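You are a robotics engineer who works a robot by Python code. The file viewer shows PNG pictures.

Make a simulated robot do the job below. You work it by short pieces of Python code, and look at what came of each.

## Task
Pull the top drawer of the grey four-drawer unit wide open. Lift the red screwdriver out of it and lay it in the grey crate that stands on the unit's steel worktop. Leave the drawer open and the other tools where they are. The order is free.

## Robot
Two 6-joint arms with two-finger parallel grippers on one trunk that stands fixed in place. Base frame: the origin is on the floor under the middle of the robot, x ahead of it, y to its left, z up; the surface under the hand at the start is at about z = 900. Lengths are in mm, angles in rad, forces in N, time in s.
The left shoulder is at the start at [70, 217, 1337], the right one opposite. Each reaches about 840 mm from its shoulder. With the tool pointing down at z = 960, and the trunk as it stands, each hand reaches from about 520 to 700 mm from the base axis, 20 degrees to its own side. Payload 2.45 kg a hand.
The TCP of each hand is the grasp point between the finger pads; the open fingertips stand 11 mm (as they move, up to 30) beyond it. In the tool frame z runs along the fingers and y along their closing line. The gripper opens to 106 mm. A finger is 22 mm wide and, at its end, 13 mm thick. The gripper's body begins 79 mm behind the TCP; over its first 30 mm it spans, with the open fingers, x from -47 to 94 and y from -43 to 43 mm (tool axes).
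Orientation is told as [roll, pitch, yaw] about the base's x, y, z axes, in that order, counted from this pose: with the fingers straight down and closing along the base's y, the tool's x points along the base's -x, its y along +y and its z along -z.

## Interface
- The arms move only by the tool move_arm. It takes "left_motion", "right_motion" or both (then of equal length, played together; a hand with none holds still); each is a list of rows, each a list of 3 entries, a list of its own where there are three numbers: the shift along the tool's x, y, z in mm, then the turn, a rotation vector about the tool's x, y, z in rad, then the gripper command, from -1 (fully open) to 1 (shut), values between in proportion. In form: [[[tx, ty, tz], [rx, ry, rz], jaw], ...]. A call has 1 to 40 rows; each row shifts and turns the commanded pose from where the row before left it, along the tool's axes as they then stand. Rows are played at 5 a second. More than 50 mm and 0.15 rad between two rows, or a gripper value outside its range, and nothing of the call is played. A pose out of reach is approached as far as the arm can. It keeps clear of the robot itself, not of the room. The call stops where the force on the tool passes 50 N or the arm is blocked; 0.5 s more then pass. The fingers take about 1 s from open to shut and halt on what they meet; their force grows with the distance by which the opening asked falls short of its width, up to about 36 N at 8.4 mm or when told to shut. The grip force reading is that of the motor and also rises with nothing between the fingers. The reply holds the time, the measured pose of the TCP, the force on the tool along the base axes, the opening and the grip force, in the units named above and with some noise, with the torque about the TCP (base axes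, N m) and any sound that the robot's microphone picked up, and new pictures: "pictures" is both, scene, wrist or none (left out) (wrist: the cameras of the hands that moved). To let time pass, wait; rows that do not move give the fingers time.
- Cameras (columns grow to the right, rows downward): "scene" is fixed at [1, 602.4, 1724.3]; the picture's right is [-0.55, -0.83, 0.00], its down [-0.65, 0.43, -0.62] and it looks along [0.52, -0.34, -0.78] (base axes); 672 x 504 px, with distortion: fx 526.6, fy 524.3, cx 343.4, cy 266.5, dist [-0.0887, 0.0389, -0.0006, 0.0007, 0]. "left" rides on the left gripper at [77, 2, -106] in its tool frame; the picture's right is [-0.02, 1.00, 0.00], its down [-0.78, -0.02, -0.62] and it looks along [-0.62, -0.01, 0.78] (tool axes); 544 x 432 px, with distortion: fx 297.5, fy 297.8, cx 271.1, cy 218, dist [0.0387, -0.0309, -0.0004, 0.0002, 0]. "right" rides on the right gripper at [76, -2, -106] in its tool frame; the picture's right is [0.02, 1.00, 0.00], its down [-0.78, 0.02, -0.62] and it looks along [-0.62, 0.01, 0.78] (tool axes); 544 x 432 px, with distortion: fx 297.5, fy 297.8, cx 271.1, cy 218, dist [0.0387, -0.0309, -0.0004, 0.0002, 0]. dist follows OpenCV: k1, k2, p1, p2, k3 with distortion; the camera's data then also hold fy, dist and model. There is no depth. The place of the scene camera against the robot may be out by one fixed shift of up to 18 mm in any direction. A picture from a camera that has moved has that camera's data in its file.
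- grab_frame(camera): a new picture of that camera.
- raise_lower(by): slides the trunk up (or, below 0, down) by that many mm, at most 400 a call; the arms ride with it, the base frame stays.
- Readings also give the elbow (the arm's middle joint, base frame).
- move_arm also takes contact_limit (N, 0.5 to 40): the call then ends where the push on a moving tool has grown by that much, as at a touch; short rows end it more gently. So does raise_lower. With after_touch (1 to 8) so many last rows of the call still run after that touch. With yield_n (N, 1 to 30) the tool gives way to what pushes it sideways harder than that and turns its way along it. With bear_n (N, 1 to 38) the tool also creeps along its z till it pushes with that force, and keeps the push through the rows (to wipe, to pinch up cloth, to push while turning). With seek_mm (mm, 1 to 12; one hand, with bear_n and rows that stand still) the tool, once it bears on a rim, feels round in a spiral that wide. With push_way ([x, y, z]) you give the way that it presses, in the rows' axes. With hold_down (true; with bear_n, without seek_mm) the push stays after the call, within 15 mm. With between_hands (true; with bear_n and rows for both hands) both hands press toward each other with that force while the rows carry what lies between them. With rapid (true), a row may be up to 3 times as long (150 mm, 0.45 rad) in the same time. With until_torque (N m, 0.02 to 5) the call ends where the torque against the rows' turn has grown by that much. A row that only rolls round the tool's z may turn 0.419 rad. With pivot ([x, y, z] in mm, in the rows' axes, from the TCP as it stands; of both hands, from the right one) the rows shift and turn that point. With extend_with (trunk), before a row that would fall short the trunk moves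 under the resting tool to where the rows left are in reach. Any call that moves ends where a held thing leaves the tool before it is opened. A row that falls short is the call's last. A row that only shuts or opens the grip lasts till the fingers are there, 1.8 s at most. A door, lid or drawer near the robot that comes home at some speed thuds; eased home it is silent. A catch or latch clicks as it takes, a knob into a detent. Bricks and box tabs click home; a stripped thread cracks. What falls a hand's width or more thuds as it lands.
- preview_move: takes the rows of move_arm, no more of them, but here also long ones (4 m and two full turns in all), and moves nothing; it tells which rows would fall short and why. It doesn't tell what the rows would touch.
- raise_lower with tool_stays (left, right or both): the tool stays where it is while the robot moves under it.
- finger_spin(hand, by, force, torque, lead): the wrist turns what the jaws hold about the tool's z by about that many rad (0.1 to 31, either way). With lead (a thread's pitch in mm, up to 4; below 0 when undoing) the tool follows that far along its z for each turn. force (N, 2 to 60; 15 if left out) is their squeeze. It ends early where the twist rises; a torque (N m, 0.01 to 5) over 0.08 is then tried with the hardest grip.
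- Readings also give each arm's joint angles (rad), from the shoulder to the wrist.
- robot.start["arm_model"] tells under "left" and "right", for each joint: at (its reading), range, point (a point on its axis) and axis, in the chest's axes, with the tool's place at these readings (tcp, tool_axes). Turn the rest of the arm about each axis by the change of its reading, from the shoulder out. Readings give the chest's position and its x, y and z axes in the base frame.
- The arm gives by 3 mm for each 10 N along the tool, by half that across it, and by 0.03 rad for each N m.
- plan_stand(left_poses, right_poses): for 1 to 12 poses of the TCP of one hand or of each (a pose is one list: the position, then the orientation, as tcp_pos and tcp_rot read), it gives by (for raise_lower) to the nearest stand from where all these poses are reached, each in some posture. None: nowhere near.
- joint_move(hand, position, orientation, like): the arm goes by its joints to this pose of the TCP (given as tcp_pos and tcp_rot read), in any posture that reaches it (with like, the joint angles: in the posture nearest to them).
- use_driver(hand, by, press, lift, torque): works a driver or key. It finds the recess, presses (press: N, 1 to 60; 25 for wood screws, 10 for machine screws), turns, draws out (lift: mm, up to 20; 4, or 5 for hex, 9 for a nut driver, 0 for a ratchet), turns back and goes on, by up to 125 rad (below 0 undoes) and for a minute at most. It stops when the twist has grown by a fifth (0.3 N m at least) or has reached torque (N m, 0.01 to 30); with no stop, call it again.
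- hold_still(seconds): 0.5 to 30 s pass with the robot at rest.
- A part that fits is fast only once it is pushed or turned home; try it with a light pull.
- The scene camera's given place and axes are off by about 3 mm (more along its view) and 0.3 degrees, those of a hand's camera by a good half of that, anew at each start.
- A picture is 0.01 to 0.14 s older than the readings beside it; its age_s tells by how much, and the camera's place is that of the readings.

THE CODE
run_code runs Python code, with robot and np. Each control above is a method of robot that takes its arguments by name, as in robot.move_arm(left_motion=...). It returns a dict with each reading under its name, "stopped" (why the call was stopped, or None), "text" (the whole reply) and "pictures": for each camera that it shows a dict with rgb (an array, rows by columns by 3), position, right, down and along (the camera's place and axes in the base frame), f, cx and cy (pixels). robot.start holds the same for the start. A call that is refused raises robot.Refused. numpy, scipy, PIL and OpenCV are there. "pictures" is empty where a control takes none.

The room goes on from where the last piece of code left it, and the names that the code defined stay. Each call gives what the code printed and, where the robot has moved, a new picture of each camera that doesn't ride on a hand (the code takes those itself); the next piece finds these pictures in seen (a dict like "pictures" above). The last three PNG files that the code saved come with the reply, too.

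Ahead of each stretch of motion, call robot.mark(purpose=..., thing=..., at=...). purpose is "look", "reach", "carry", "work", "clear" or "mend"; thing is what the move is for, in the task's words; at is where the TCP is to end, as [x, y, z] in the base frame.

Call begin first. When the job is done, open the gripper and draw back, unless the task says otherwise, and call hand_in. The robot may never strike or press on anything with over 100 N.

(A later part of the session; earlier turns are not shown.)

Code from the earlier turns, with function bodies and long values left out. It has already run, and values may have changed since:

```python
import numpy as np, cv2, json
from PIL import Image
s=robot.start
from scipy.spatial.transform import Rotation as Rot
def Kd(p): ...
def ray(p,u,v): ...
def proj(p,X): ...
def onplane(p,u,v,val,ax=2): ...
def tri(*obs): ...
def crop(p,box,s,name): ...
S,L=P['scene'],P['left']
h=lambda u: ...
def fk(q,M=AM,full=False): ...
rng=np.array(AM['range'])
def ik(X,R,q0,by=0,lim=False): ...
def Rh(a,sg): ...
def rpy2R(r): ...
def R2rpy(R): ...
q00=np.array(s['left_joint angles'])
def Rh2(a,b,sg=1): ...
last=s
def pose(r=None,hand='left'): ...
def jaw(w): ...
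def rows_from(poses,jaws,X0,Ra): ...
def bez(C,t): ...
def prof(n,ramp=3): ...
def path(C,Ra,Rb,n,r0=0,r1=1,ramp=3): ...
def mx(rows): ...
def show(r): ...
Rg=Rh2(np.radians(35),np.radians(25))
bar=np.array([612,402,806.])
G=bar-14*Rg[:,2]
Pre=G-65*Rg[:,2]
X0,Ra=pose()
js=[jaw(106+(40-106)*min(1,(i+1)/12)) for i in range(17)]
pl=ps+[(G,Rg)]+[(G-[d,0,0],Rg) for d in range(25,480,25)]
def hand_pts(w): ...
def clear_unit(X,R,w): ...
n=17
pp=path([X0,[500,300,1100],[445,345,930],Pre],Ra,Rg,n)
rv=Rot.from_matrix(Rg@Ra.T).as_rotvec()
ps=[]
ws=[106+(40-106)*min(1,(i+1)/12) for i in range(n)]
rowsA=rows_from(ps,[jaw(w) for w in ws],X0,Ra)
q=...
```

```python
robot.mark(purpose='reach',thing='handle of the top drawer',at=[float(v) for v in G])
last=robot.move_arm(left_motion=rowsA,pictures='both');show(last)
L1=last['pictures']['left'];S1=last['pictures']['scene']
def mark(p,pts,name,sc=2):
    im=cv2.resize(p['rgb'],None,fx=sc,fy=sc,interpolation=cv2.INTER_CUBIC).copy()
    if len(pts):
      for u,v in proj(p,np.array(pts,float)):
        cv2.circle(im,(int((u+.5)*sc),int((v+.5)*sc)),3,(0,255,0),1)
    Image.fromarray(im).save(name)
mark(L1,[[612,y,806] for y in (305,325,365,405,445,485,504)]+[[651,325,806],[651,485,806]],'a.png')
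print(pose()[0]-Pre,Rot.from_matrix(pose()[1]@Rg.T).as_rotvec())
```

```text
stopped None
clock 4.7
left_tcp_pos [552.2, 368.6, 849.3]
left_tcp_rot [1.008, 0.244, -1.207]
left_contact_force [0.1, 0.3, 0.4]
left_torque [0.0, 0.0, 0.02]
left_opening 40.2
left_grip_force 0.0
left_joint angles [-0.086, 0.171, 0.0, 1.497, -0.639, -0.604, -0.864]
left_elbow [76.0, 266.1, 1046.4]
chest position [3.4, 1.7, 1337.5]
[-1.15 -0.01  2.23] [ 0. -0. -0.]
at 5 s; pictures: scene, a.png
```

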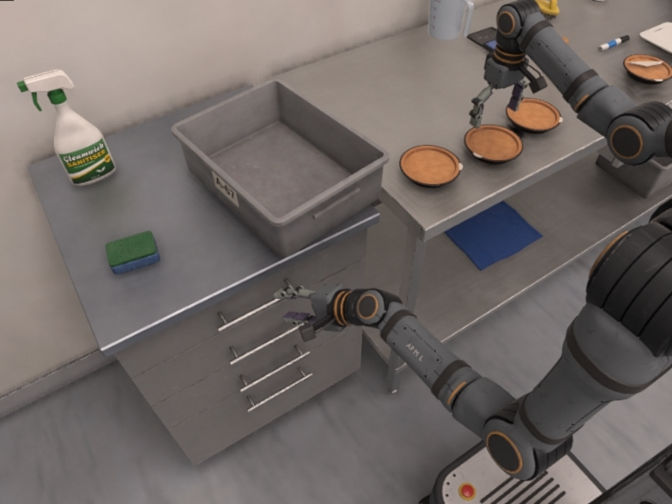

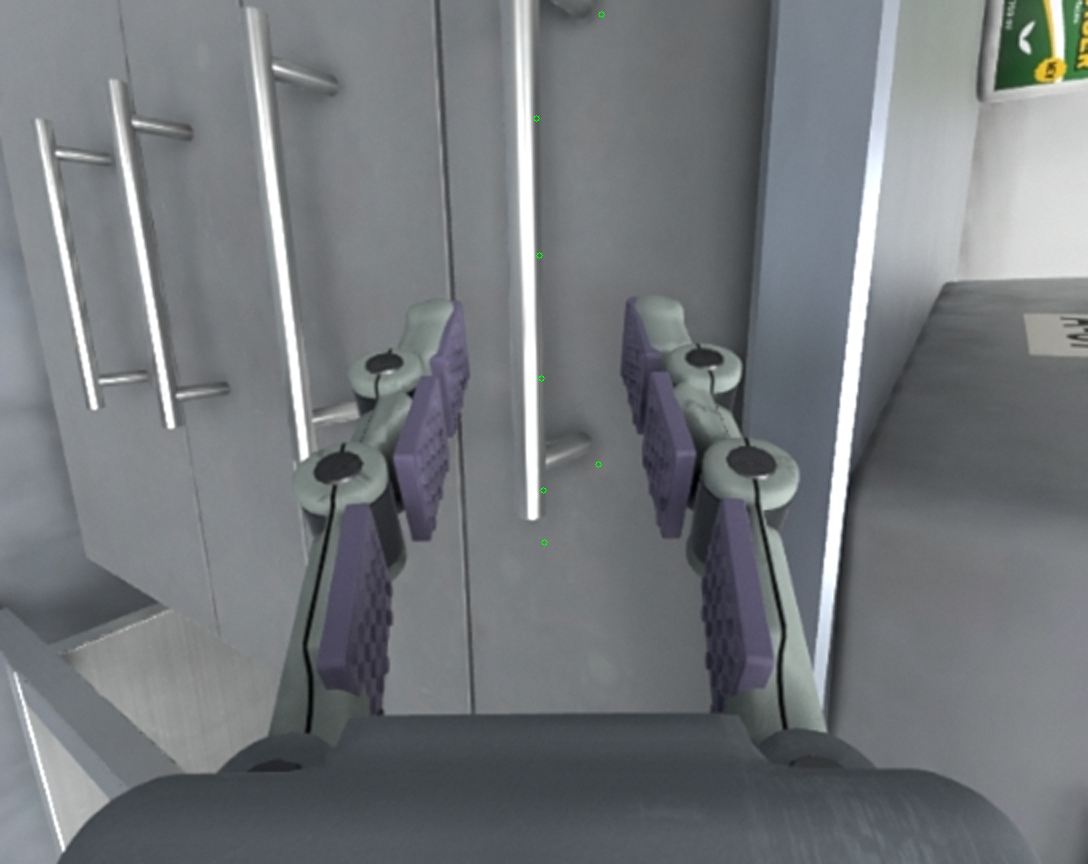

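```python
obs={'h1r':((532,518),(352.7,33.5),(302.4,286.5)),
'h2l':((256,10),(300+836/5-.5,86/5-.5),(h(461),h(725))),
'h3l':((117,81),(300+641/5-.5,46/5-.5),(h(481),h(780))),
'h3r':((171,427),(300+106/5-.5,60/5-.5),(h(619),h(705))),
'h4l':((43,120),(300+527/5-.5,22/5-.5),(h(497),h(821))),
'h4r':((95,408),(300+68/5-.5,32/5-.5),(h(624),h(748)))}
A=np.zeros((3,3));b=np.zeros(3)
for k,(a,b2,c) in obs.items():
    X,e=tri((L1,h(a[0]),h(a[1])),(L,*b2));o,r=ray(S,*c);M=np.eye(3)-np.outer(r,r)
    print(k,X,e,'scene resid',M@(X-o), tri((L1,h(a[0]),h(a[1])),(S,*c)))
# bar as intersection of two planes
def plane(p,a,b):
    o,r1=ray(p,*a);_,r2=ray(p,*b);n=np.cross(r1,r2);n/=np.linalg.norm(n);return n,n@o
n1,d1=plane(L,(352.7,33.5),(530.1,30.1));n2,d2=plane(L1,(h(532),h(518)),(h(520),h(2)))
for y in(330,410,490): print(y,np.linalg.solve(np.array([n1,n2,[0,1,0]]),[d1,d2,y]))
for z in(796,800,804):print('post base',onplane(L1,h(586),h(442),z),onplane(L1,h(532),h(518),z))
mark(S1,[pose()[0]+pose()[1]@np.array(v) for v in([0,26,28],[0,-26,28],[0,0,-79])],'b.png',3)
Image.open('b.png').crop((700,750,1300,1100)).resize((1200,700)).save('b.png')
```

```text
h1r [615.1 310.8 797.9] [1.0, 1.0] scene resid [ 0.75  8.81 -2.36] (array([621.8, 303.4, 792. ]), [4.6, 4.6])
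h2l [613.8 508.9 660.3] [1.3, 1.3] scene resid [ 0.03  5.7  -0.52] (array([606.2, 504.4, 673.6]), [0.2, 0.2])
h3l [614.  509.1 517.7] [2.0, 2.0] scene resid [ 0.92  5.76 -0.01] (array([605.7, 505.2, 535.9]), [1.7, 1.7])
h3r [615.4 311.7 508.9] [1.7, 1.7] scene resid [ 2.04  9.02 -1.2 ] (array([604. , 313.1, 533.8]), [5.3, 5.3])
h4l [613.7 508.9 396.6] [2.5, 2.5] scene resid [3.72 6.27 1.23] (array([605.9, 505.5, 413.3]), [4.0, 4.0])
h4r [614.8 311.4 385.7] [2.9, 2.9] scene resid [ 1.82  9.16 -1.22] (array([609.6, 310.4, 400.5]), [5.8, 5.8])
330 [614.29 330.   799.11]
410 [614.02 410.   799.34]
490 [613.75 490.   799.57]
post base [657.98 331.48 796.  ] [618.45 310.18 796.  ]
post base [651.39 333.42 800.  ] [613.1  312.78 800.  ]
post base [644.81 335.35 804.  ] [607.76 315.38 804.  ]
at 5 s; pictures: b.png
```

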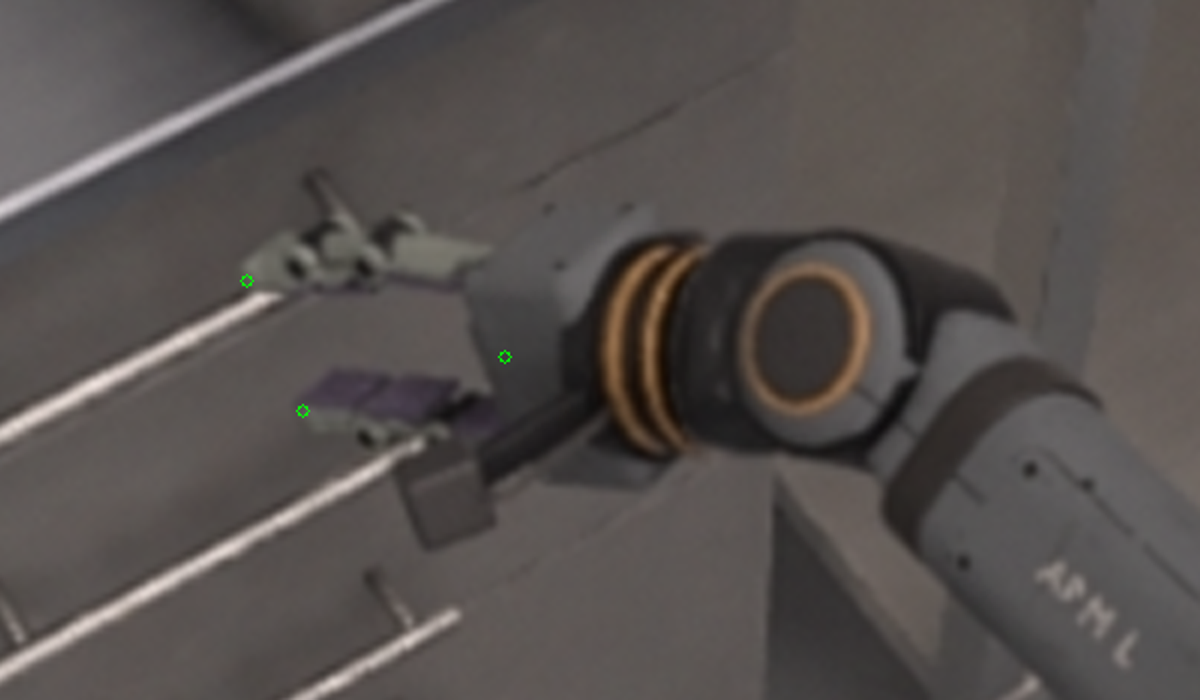

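```python
bar=np.array([614,407,799.3]);G=bar-14*Rg[:,2]
X0,Ra=pose()
ps=path([X0,G-35*Rg[:,2],G],Ra,Rg,6,ramp=2)
rows=rows_from(ps+[(G,Rg)],[jaw(40)]*3+[jaw(34)]*3+[1],X0,Ra);print(mx(rows),clear_unit(G,Rg,34))
robot.mark(purpose='reach',thing='handle of the top drawer',at=[float(v) for v in G])
last=robot.move_arm(left_motion=rows,pictures='wrist');show(last);print(G)
L2=last['pictures']['left'];mark(L2,[bar],'a.png')
```

```text
(np.float64(14.87569826782234), np.float64(0.0006463580702881892), 7) (21, 24, 3)
stopped None
clock 6.9
left_tcp_pos [605.1, 402.4, 806.0]
left_tcp_rot [1.006, 0.25, -1.207]
left_contact_force [1.6, 0.8, 2.3]
left_torque [0.05, -0.03, -0.03]
left_opening 11.5
left_grip_force 36.2
left_joint angles [0.168, 0.194, 0.0, 1.056, -0.789, -0.429, -0.691]
left_elbow [149.0, 272.2, 1056.8]
chest position [3.7, 1.8, 1337.6]
[603.61 401.08 806.58]
at 7 s; pictures: scene, a.png
```

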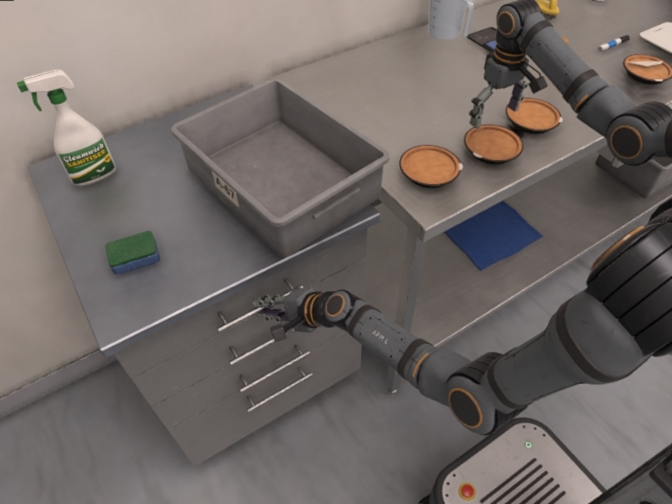

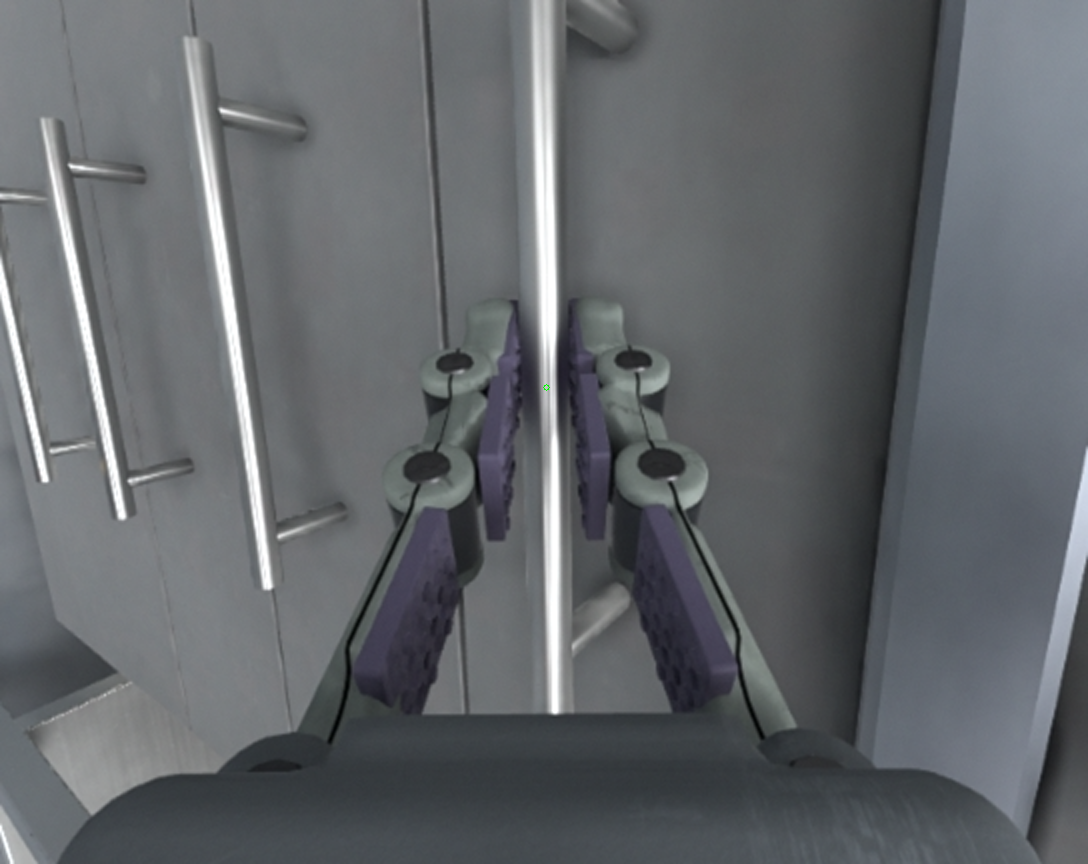

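```python
X0,Ra=pose()
steps=[4,8,12,16,18,18,18,18,18,18,18,18,16,12,8]
rows=[[[float(v) for v in Ra.T@np.array([-d,0,0])],[0,0,0],1] for d in steps]
robot.mark(purpose='work',thing='top drawer',at=[float(X0[0]-sum(steps)),float(X0[1]),float(X0[2])])
Xgrip=X0.copy()
last=robot.move_arm(left_motion=rows,pictures='wrist');show(last)
L3=last['pictures']['left'];mark(L3,[],'a.png')
```

```text
stopped None
clock 10.4
left_tcp_pos [383.8, 401.6, 805.8]
left_tcp_rot [1.006, 0.244, -1.205]
left_contact_force [2.4, 5.3, -0.4]
left_torque [0.01, -0.14, 0.02]
left_opening 11.5
left_grip_force 36.0
left_joint angles [-0.578, 0.33, 0.0, 1.705, -0.944, -0.506, -0.332]
left_elbow [-60.4, 314.7, 1085.2]
chest position [3.9, 2.0, 1337.3]
at 10 s; pictures: scene, a.png
```

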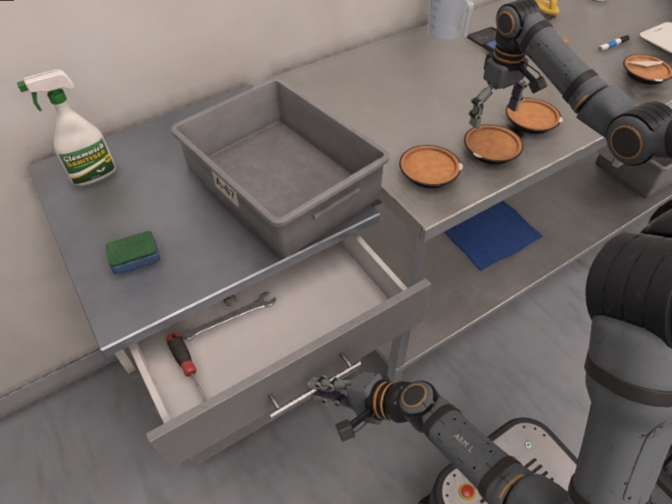

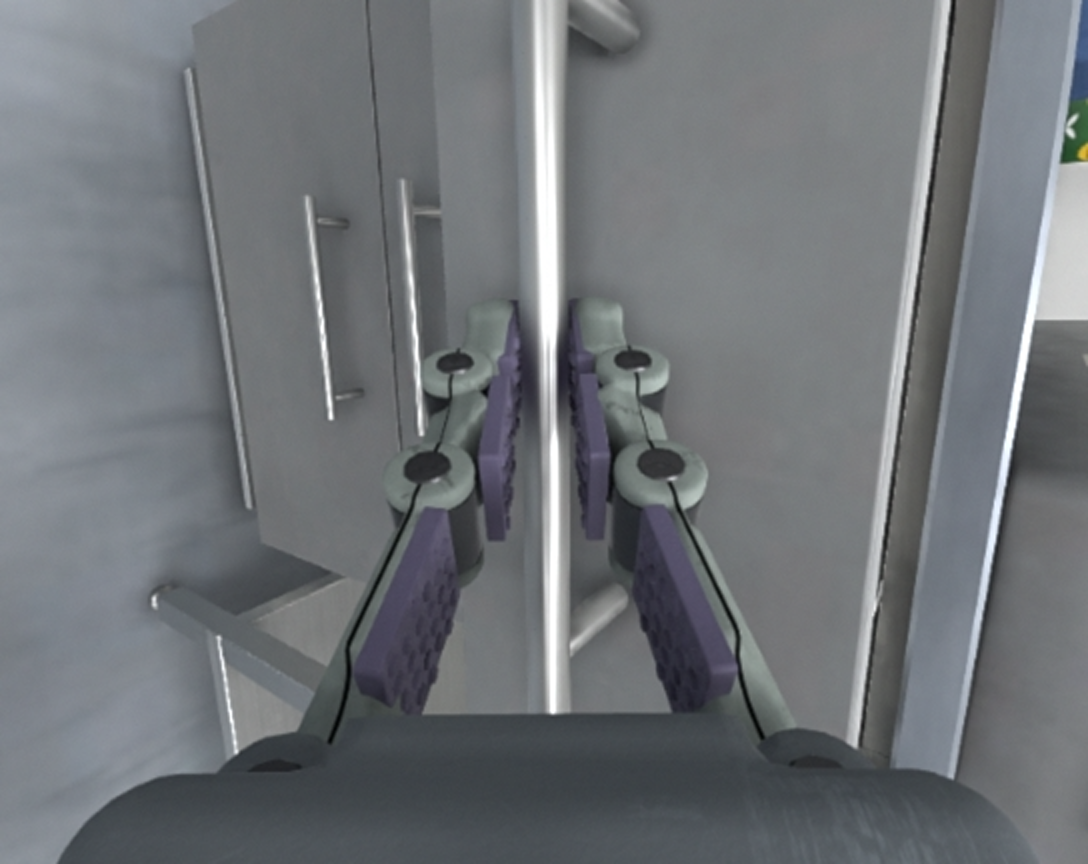

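```python
S2=seen['scene']
X0,Ra=pose()
steps=[10]*20
rows=[[[float(v) for v in Ra.T@np.array([-d,0.03,0])],[0,0,0],1] for d in steps]
pv=robot.preview_move(left_motion=rows)['text'];print(pv)
if 'every row' in pv:
    robot.mark(purpose='work',thing='top drawer',at=[float(X0[0]-sum(steps)),float(X0[1]),float(X0[2])])
    last=robot.move_arm(left_motion=rows,contact_limit=16,pictures='wrist');show(last);print(last['text'][:400])
    L3=last['pictures']['left'];mark(L3,[],'a.png')
```

```text
every row is in reach
stopped None
clock 18.8
left_tcp_pos [184.8, 402.3, 806.0]
left_tcp_rot [1.003, 0.245, -1.207]
left_contact_force [1.6, 2.9, 0.0]
left_torque [-0.11, -0.06, -0.06]
left_opening 11.5
left_grip_force 35.6
left_joint angles [-1.096, 0.38, 0.0, 1.806, -1.651, -0.583, 0.499]
left_elbow [-163.1, 325.9, 1187.3]
chest position [2.6, 2.4, 1337.2]
clock: 18.8
left_tcp_pos: [184.8, 402.3, 806.0]
left_tcp_rot: [1.003, 0.245, -1.207]
left_contact_force: [1.6, 2.9, 0.0]
left_torque: [-0.11, -0.06, -0.06]
left_opening: 11.5
left_grip_force: 35.6
left_joint angles: [-1.096, 0.38, 0.0, 1.806, -1.651, -0.583, 0.499]
left_elbow: [-163.1, 325.9, 1187.3]
right_tcp_pos: [639.9, -213.9, 1026.1]
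right_tcp_rot: [-0.001, 0.002, -0.001]
right_contact_force:
at 19 s; pictures: scene, a.png
```

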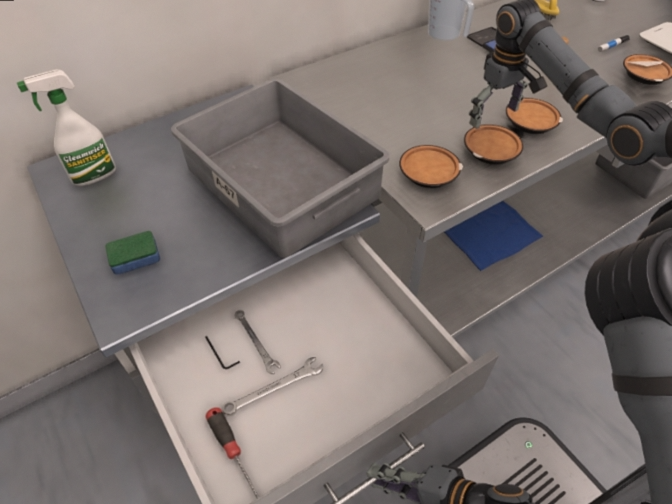

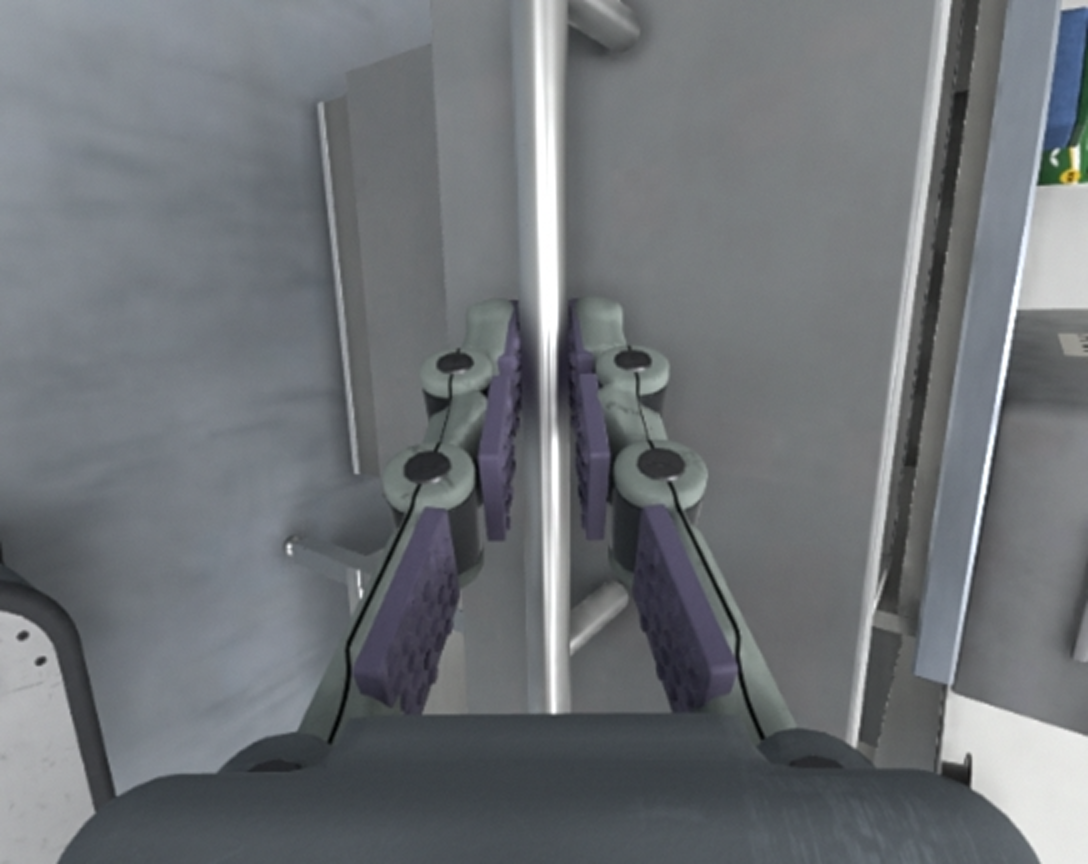

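```python
S3=seen['scene']
def corr(p):
    p=dict(p);p['position']=np.array(p['position'])+[2,6.5,-3];return p
Sc=corr(S3)
crop(L3,(400,230,520,400),7,'a.png');crop(S3,(150,330,350,504),6,'b.png')
for n,uv,z in [('butt',(213,409),762),('handle front',(235,456),762),('shaft',(257,496),755)]: print(n,onplane(Sc,*uv,z))
for by in [0,30,60,90]:
  for a in [35,25]:
    q=np.array(last['left_joint angles']);o=[]
    for x in [185,160,135,110,85,60]:
        q,e=ik([x,402,806],Rh2(np.radians(a),np.radians(25)),q,by);o.append(round(q[0],2))
    print(by,a,o,q)
X0,Ra=pose()
rows=[[[float(v) for v in Ra.T@np.array([-10,0.03,0])],[0,0,0],1] for d in range(12)]
print(robot.preview_move(left_motion=rows)['text'])
```

```text
butt [482.17 593.15 762.  ]
handle front [376.4  598.97 762.  ]
shaft [293.59 598.92 755.  ]
0 35 [np.float64(-1.09), np.float64(-1.14), np.float64(-1.18), np.float64(-1.22), np.float64(-1.26), np.float64(-1.28)] [-1.28  0.32  0.    1.66 -2.09 -0.73  0.97]
0 25 [np.float64(-1.04), np.float64(-1.08), np.float64(-1.12), np.float64(-1.15), np.float64(-1.18), np.float64(-1.2)] [-1.2   0.27  0.    1.49 -2.32 -0.91  1.23]
30 35 [np.float64(-1.0), np.float64(-1.05), np.float64(-1.09), np.float64(-1.13), np.float64(-1.16), np.float64(-1.18)] [-1.18  0.28  0.    1.53 -2.19 -0.73  1.05]
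30 25 [np.float64(-0.94), np.float64(-0.98), np.float64(-1.02), np.float64(-1.05), np.float64(-1.07), np.float64(-1.09)] [-1.09  0.24  0.    1.34 -2.4  -0.92  1.29]
60 35 [np.float64(-0.91), np.float64(-0.95), np.float64(-0.99), np.float64(-1.03), np.float64(-1.05), np.float64(-1.08)] [-1.08  0.25  0.    1.37 -2.29 -0.74  1.12]
60 25 [np.float64(-0.84), np.float64(-0.88), np.float64(-0.91), np.float64(-0.94), np.float64(-0.96), np.float64(-0.97)] [-0.97  0.21  0.    1.17 -2.47 -0.96  1.35]
90 35 [np.float64(-0.82), np.float64(-0.85), np.float64(-0.89), np.float64(-0.92), np.float64(-0.94), np.float64(-0.96)] [-0.96  0.22  0.    1.2  -2.38 -0.77  1.21]
90 25 [np.float64(-0.74), np.float64(-0.77), np.float64(-0.8), np.float64(-0.82), np.float64(-0.83), np.float64(-0.84)] [-0.84  0.19  0.    0.95 -2.54 -1.02  1.42]
left hand would fall short: row 4, 5, 6, 7, 8, 9, 10, 11, 12 (row 4: joint 1 at its end (1 is at the shoulder); short by 5.0 mm and 0.0 rad; the last pose is in reach with the trunk moved by 50.0 mm; with extend_with the robot looks for a place from which the rows are in reach)
at 19 s; pictures: scene, a.png, b.png
```

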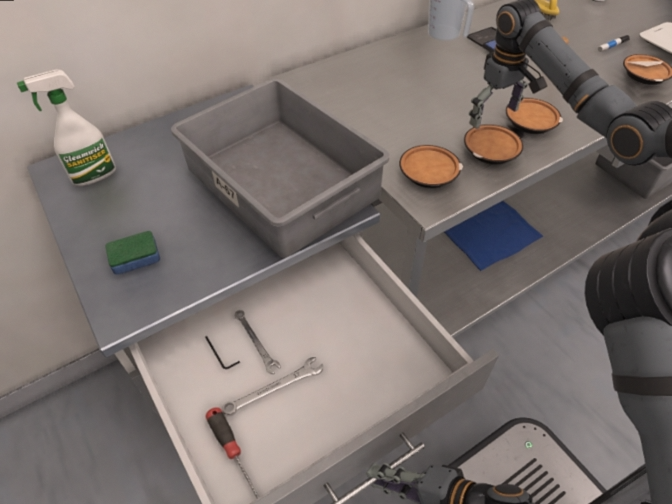

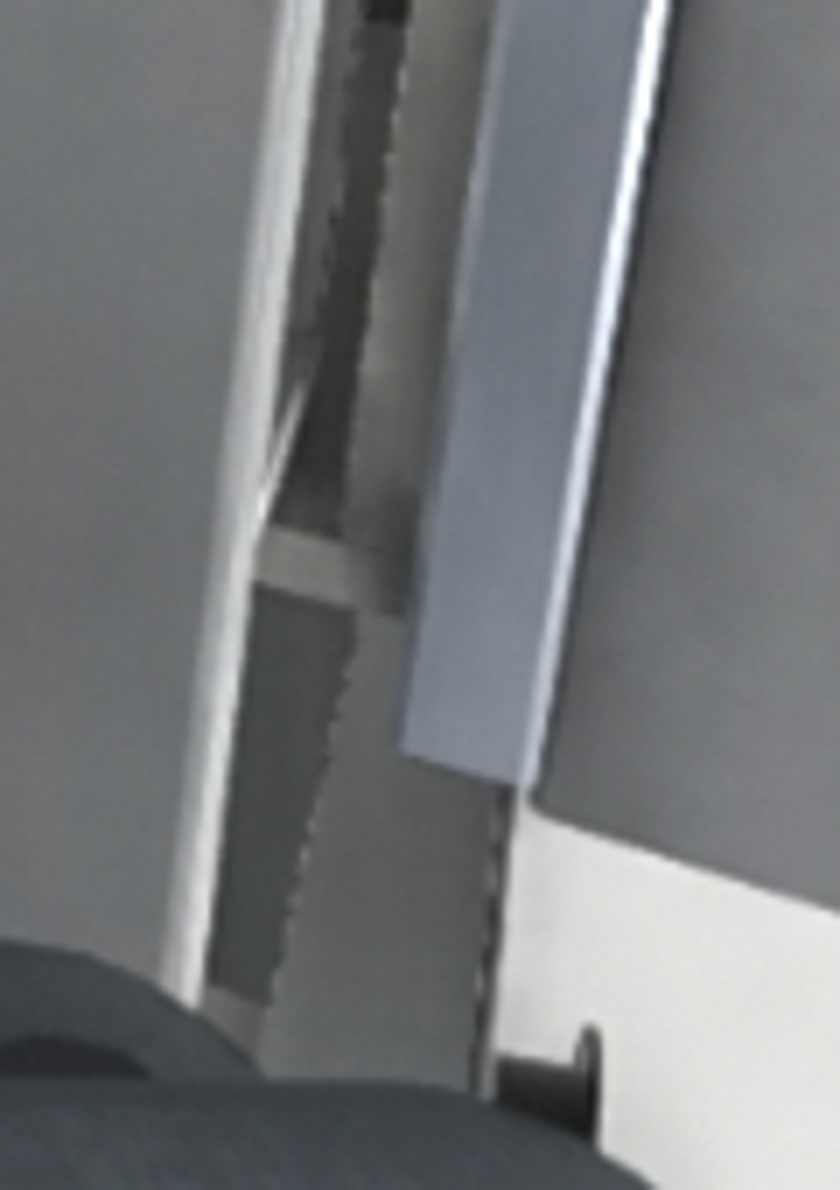

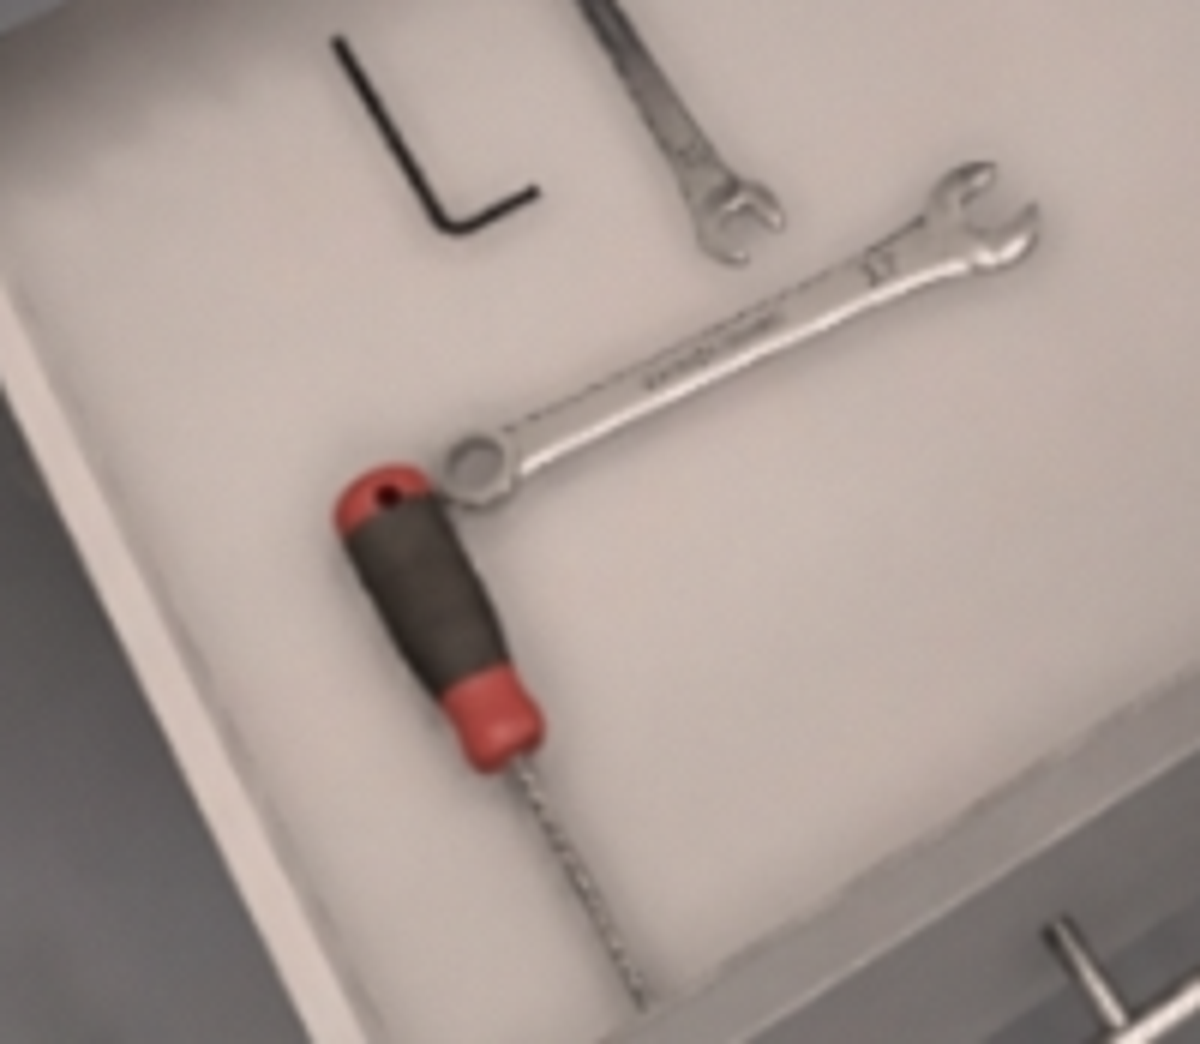

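```python
print('back corner',onplane(L3,445.2,278,150,1))
X0,Ra=pose()
rows=[[[float(v) for v in Ra.T@np.array([-10,0.03,0])],[0,0,0],1] for d in range(10)]
robot.mark(purpose='work',thing='top drawer',at=[float(X0[0]-100),float(X0[1]),float(X0[2])])
last=robot.move_arm(left_motion=rows,contact_limit=14,extend_with='trunk',pictures='wrist');show(last);print(last['text'][-700:])
L4=last['pictures']['left'];mark(L4,[],'a.png')
```

```text
back corner [764.9  150.   833.21]
stopped stopped in row 8 (left hand): the force on the tool changed by as much as was asked; the commanded pose now lies on the row's line, as far along as the tool got
clock 24.4
left_tcp_pos [129.5, 402.6, 804.7]
left_tcp_rot [1.003, 0.245, -1.209]
left_contact_force [4.8, -0.2, 0.4]
left_torque [-0.03, 0.01, -0.1]
left_opening 11.5
left_grip_force 36.2
left_joint angles [-1.037, 0.279, 0.0, 1.531, -2.073, -0.614, 0.887]
left_elbow [-162.7, 298.1, 1214.7]
chest position [2.5, 1.5, 1387.5]
9]
right_tcp_rot: [-0.001, 0.002, 0.001]
right_contact_force: [0.2, 1.0, -0.3]
right_torque: [0.0, 0.02, -0.01]
right_opening: 106.1
right_grip_force: 0.0
right_joint angles: [0.899, 0.0, 0.0, 0.976, 0.0, -1.874, 0.0]
right_elbow: [321.9, -214.8, 1227.0]
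left joints allow a turn about the tool's z of: [3.84, -2.094]
moved under the tool (ahead, left, up): [0.0, 0.0, 50.0]
trunk travel left (down, up): [-860.0, 80.0]
chest position: [2.5, 1.5, 1387.5]
chest axes: [[1.0, 0.0004, -0.0012], [-0.0004, 1.0, -0.0012], [0.0012, 0.0012, 1.0]]
stopped in row 8 (left hand): the force on the tool changed by as much as was asked; the commanded pose now lies on the row's line, as far along as the tool got
at 24 s; pictures: scene, a.png
```

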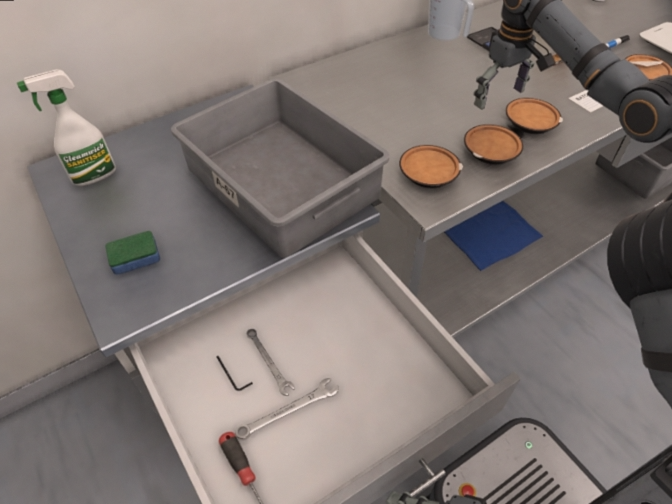

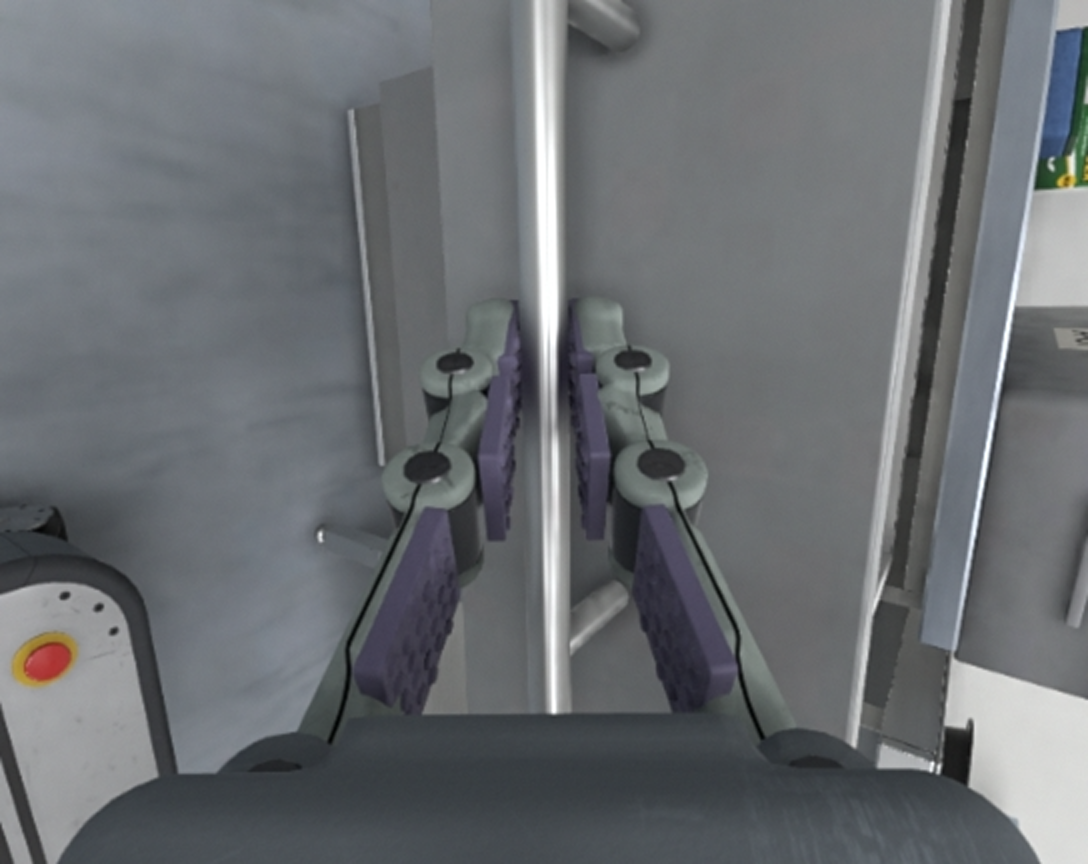

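```python
S4=seen['scene'];Sc=corr(S4)
def redblobs(p,box):
    im=p['rgb'].astype(float);m=(im[...,0]>1.7*im[...,1])&(im[...,0]>90)
    mm=np.zeros_like(m);mm[box[1]:box[3],box[0]:box[2]]=m[box[1]:box[3],box[0]:box[2]]
    n,lab,st,c=cv2.connectedComponentsWithStats(mm.astype(np.uint8));return [c[i] for i in range(1,n) if st[i,4]>15]
box=(140,300,300,504)
B=[redblobs(p,box) for p in(S2,S3,S4)];print(B)
def shifted(p,d):
    p=corr(p);p['position']=p['position']+[d,0,0];return p
for k in(0,1): print(tri((shifted(S2,-254.3),*B[0][k]),(shifted(S3,-55.3),*B[1][k]),(Sc,*B[2][k])))
crop(S4,(160,70,400,270),5,'a.png');crop(S4,(150,380,330,504),7,'b.png');crop(S2,(110,300,290,470),7,'c.png')
```

```text
[[array([187.98, 367.21])], [array([212.15, 412.04]), array([231.67, 449.01])], [array([225.64, 436.51]), array([246.19, 475.51])]]
(array([636.7, 591.4, 288.9]), [6.1, 17.4, 11.3])
Traceback (most recent call last):
  File "code15", line 11, in <module>
    for k in(0,1): print(tri((shifted(S2,-254.3),*B[0][k]),(shifted(S3,-55.3),*B[1][k]),(Sc,*B[2][k])))
                                                  ~~~~^^^
IndexError: list index out of range
at 24 s; pictures: none, as the robot has not moved
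```

```python
print(tri((shifted(S2,-254.3),*B[0][0]),(shifted(S3,-55.3),*B[1][1]),(Sc,*B[2][1])))
print(tri((shifted(S3,-55.3),*B[1][0]),(Sc,*B[2][0])))
crop(S4,(160,70,400,270),5,'a.png');crop(S4,(150,380,330,504),7,'b.png');crop(S2,(110,300,290,470),7,'c.png')
```

```text
(array([328.6, 598.1, 778.6]), [0.6, 0.9, 0.7])
(array([398.1, 597.7, 810.4]), [0.1, 0.1])
at 24 s; pictures: a.png, b.png, c.png
```

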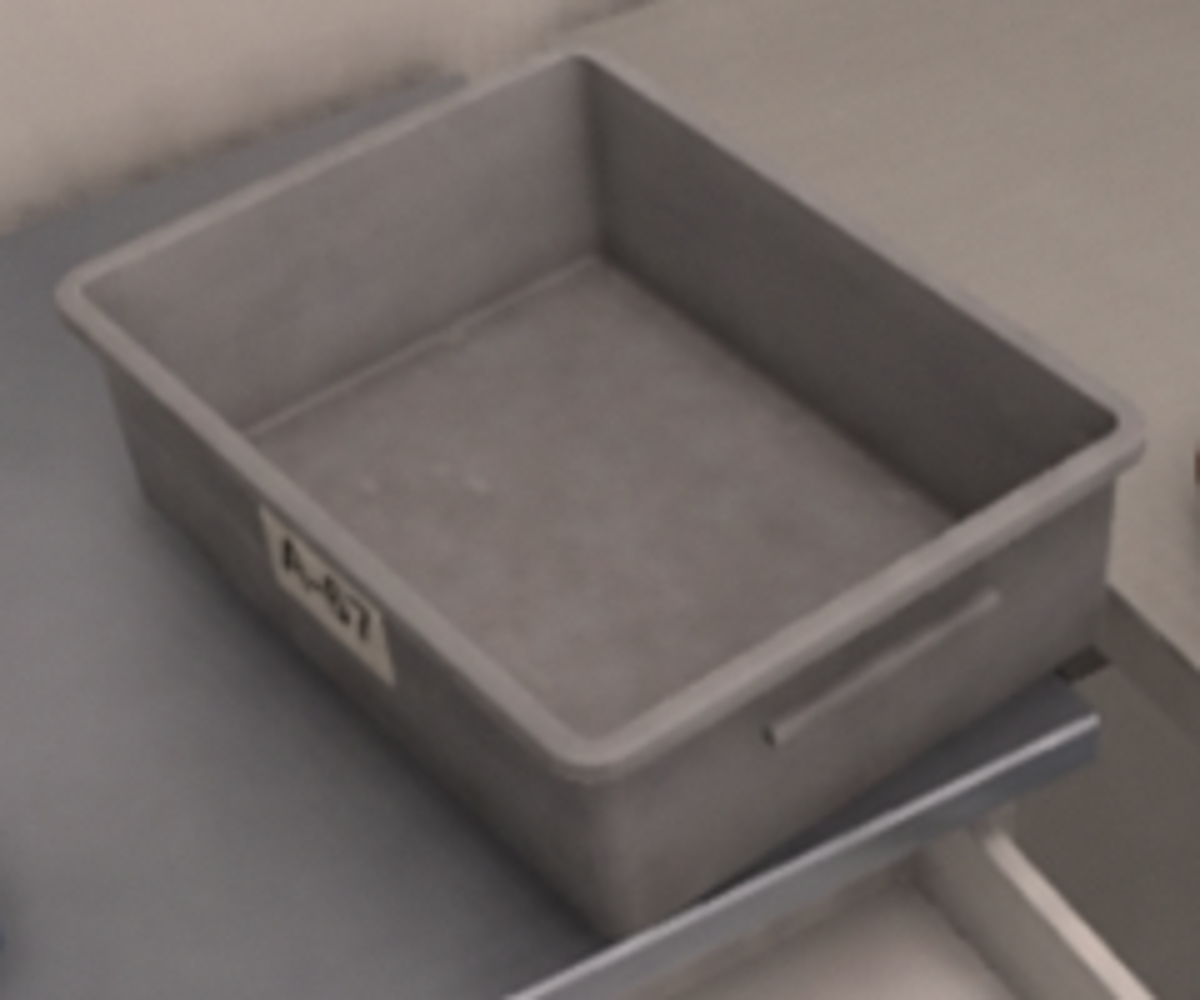

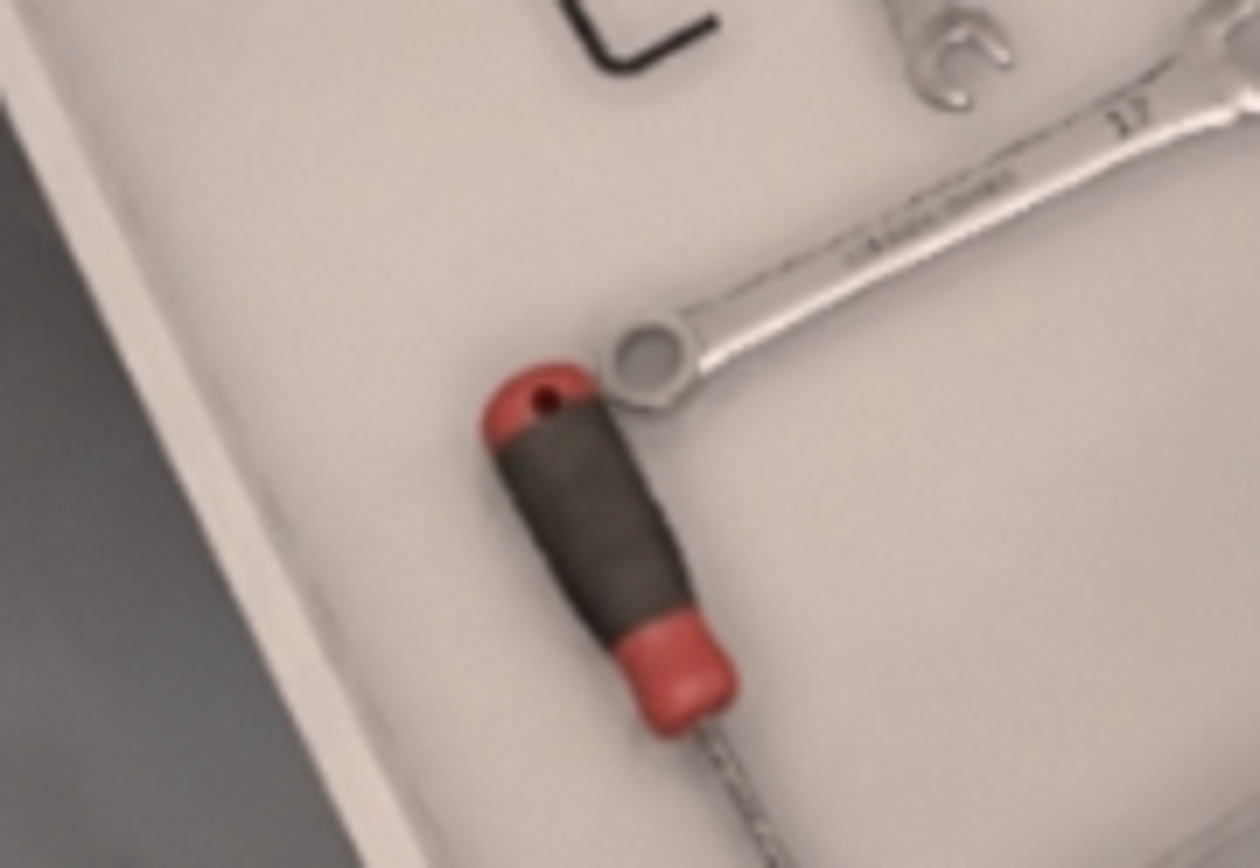

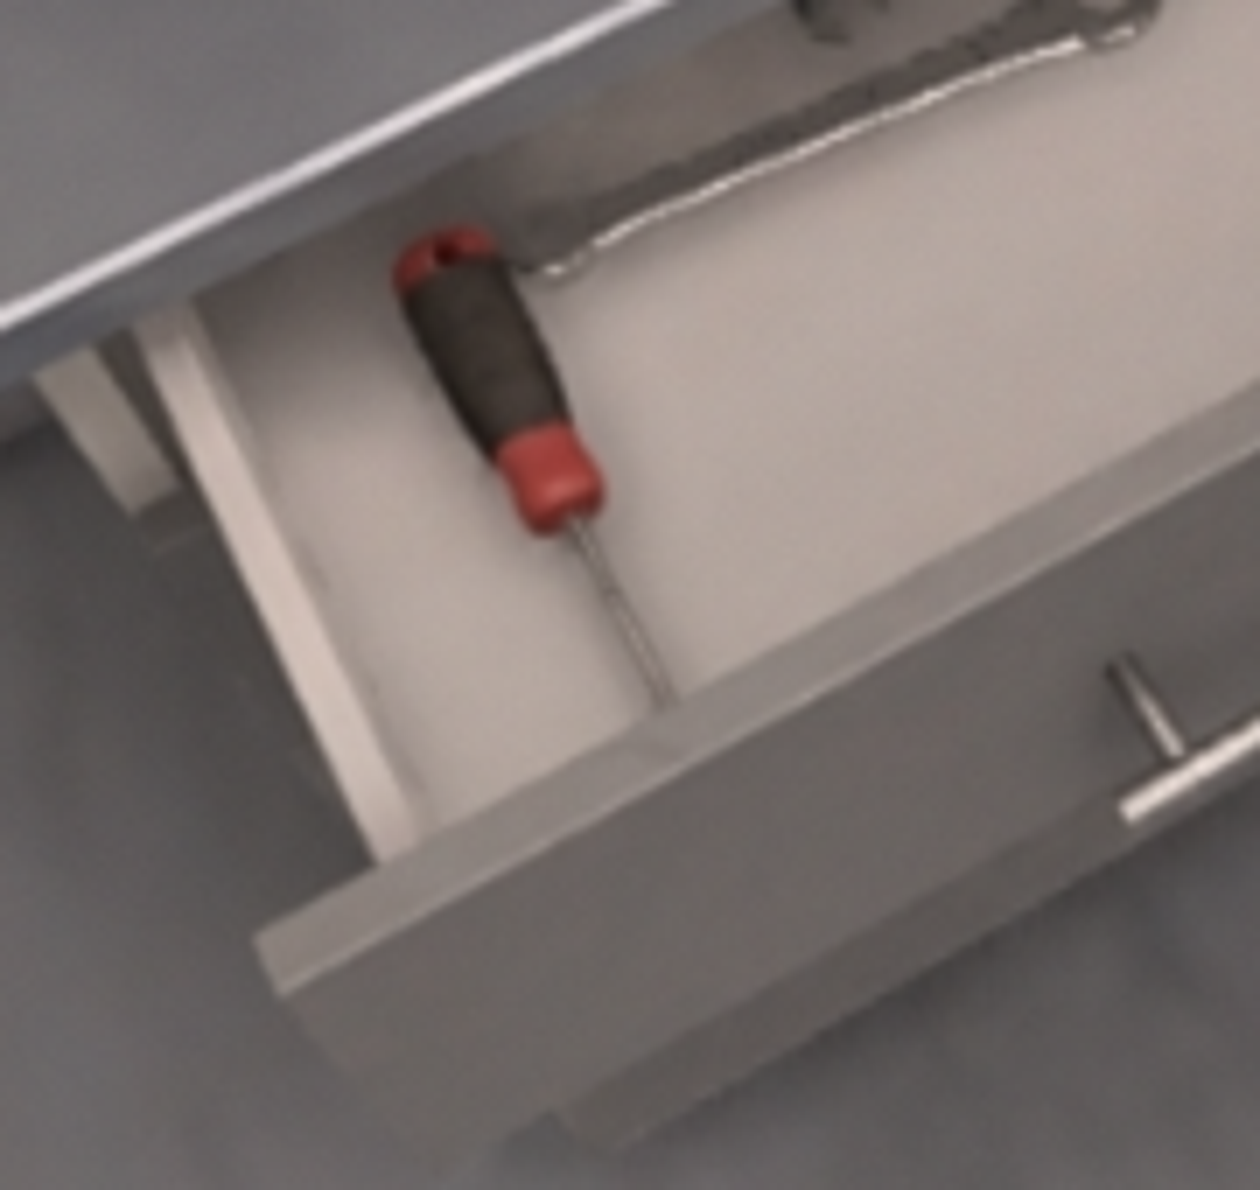

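```python
ca=lambda u,v:(160+u/5-.5,70+v/5-.5)
for n,a,b in [('rimNL',(590,742),(955,216)),('rimNR',(1120,420),(116,345)),('floorFR',(597,255),(443,648)),('m1',(477,484),(605,553)),('m2',(371,485),(657,572))]:
    print(n,tri((Sc,*ca(*a)),(L,h(b[0]),h(b[1]))))
for n,a in [('FL',(74,290)),('FR',(580,57)),('NR',(1125,420)),('NL',(590,748))]: print('rim',n,onplane(Sc,*ca(*a),1020))
for n,a in [('NL',(805,237)),('NR',(290,317)),('FR',(443,648)),('FL',(765,620))]: print('floor',n,onplane(L,h(a[0]),h(a[1]),904))
cc=lambda u,v:(110+u/7-.5,300+v/7-.5)
S2c=corr(S2)
print('front top corner',onplane(S2c,*cc(282,995),653-221.3,0))
print('wall',onplane(S2c,*cc(410,835),835),onplane(S2c,*cc(380,860),835))
cb=lambda u,v:(150+u/7-.5,380+v/7-.5)
print('hole',tri((shifted(S2,-254.3),*cc(447,252)),(Sc,*cb(546,400))))
print('shaft root',tri((shifted(S2,-254.3),*cc(574,520)),(Sc,*cb(703,728))))
print('wrench',tri((shifted(S2,-254.3),*cc(597,243)),(Sc,*cb(702,368))))
for n,a in [('butt',(530,368)),('front',(703,728)),('shaft',(775,866)),('wL',(520,505)),('wR',(632,455)),('ring',(648,357))]: print(n,onplane(Sc,*cb(*a),770))
```

```text
rimNL (array([ 626.8,  338.1, 1019.5]), [2.0, 2.0])
rimNR (array([ 658.9,   77.5, 1028.4]), [3.1, 3.1])
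floorFR (array([1041.8,  119.5,  896.6]), [1.7, 1.7])
m1 (array([905.8, 257.6, 905.8]), [1.1, 1.1])
m2 (array([934.4, 298.9, 902.7]), [2.7, 2.7])
rim FL [ 996.92  393.9  1020.  ]
rim FR [1032.61  120.79 1020.  ]
rim NR [ 668.02   65.4  1020.  ]
rim NL [ 626.1   340.12 1020.  ]
floor NL [673.23 344.97 904.  ]
floor NR [711.29  79.92 904.  ]
floor FR [1027.29  123.16  904.  ]
floor FL [990.65 392.34 904.  ]
front top corner [431.7  708.81 872.33]
wall [472.38 669.9  835.  ] [470.28 678.96 835.  ]
hole (array([403.1, 594.2, 794.3]), [0.4, 0.4])
shaft root (array([313.3, 598.4, 774.6]), [1.0, 1.0])
wrench (array([400. , 554.3, 767.2]), [0.8, 0.8])
butt [423.84 593.9  770.  ]
front [314.83 599.32 770.  ]
shaft [275.34 600.2  770.  ]
wL [391.68 612.67 770.  ]
wR [387.72 581.88 770.  ]
ring [409.38 565.97 770.  ]
at 24 s; pictures: none, as the robot has not moved
```

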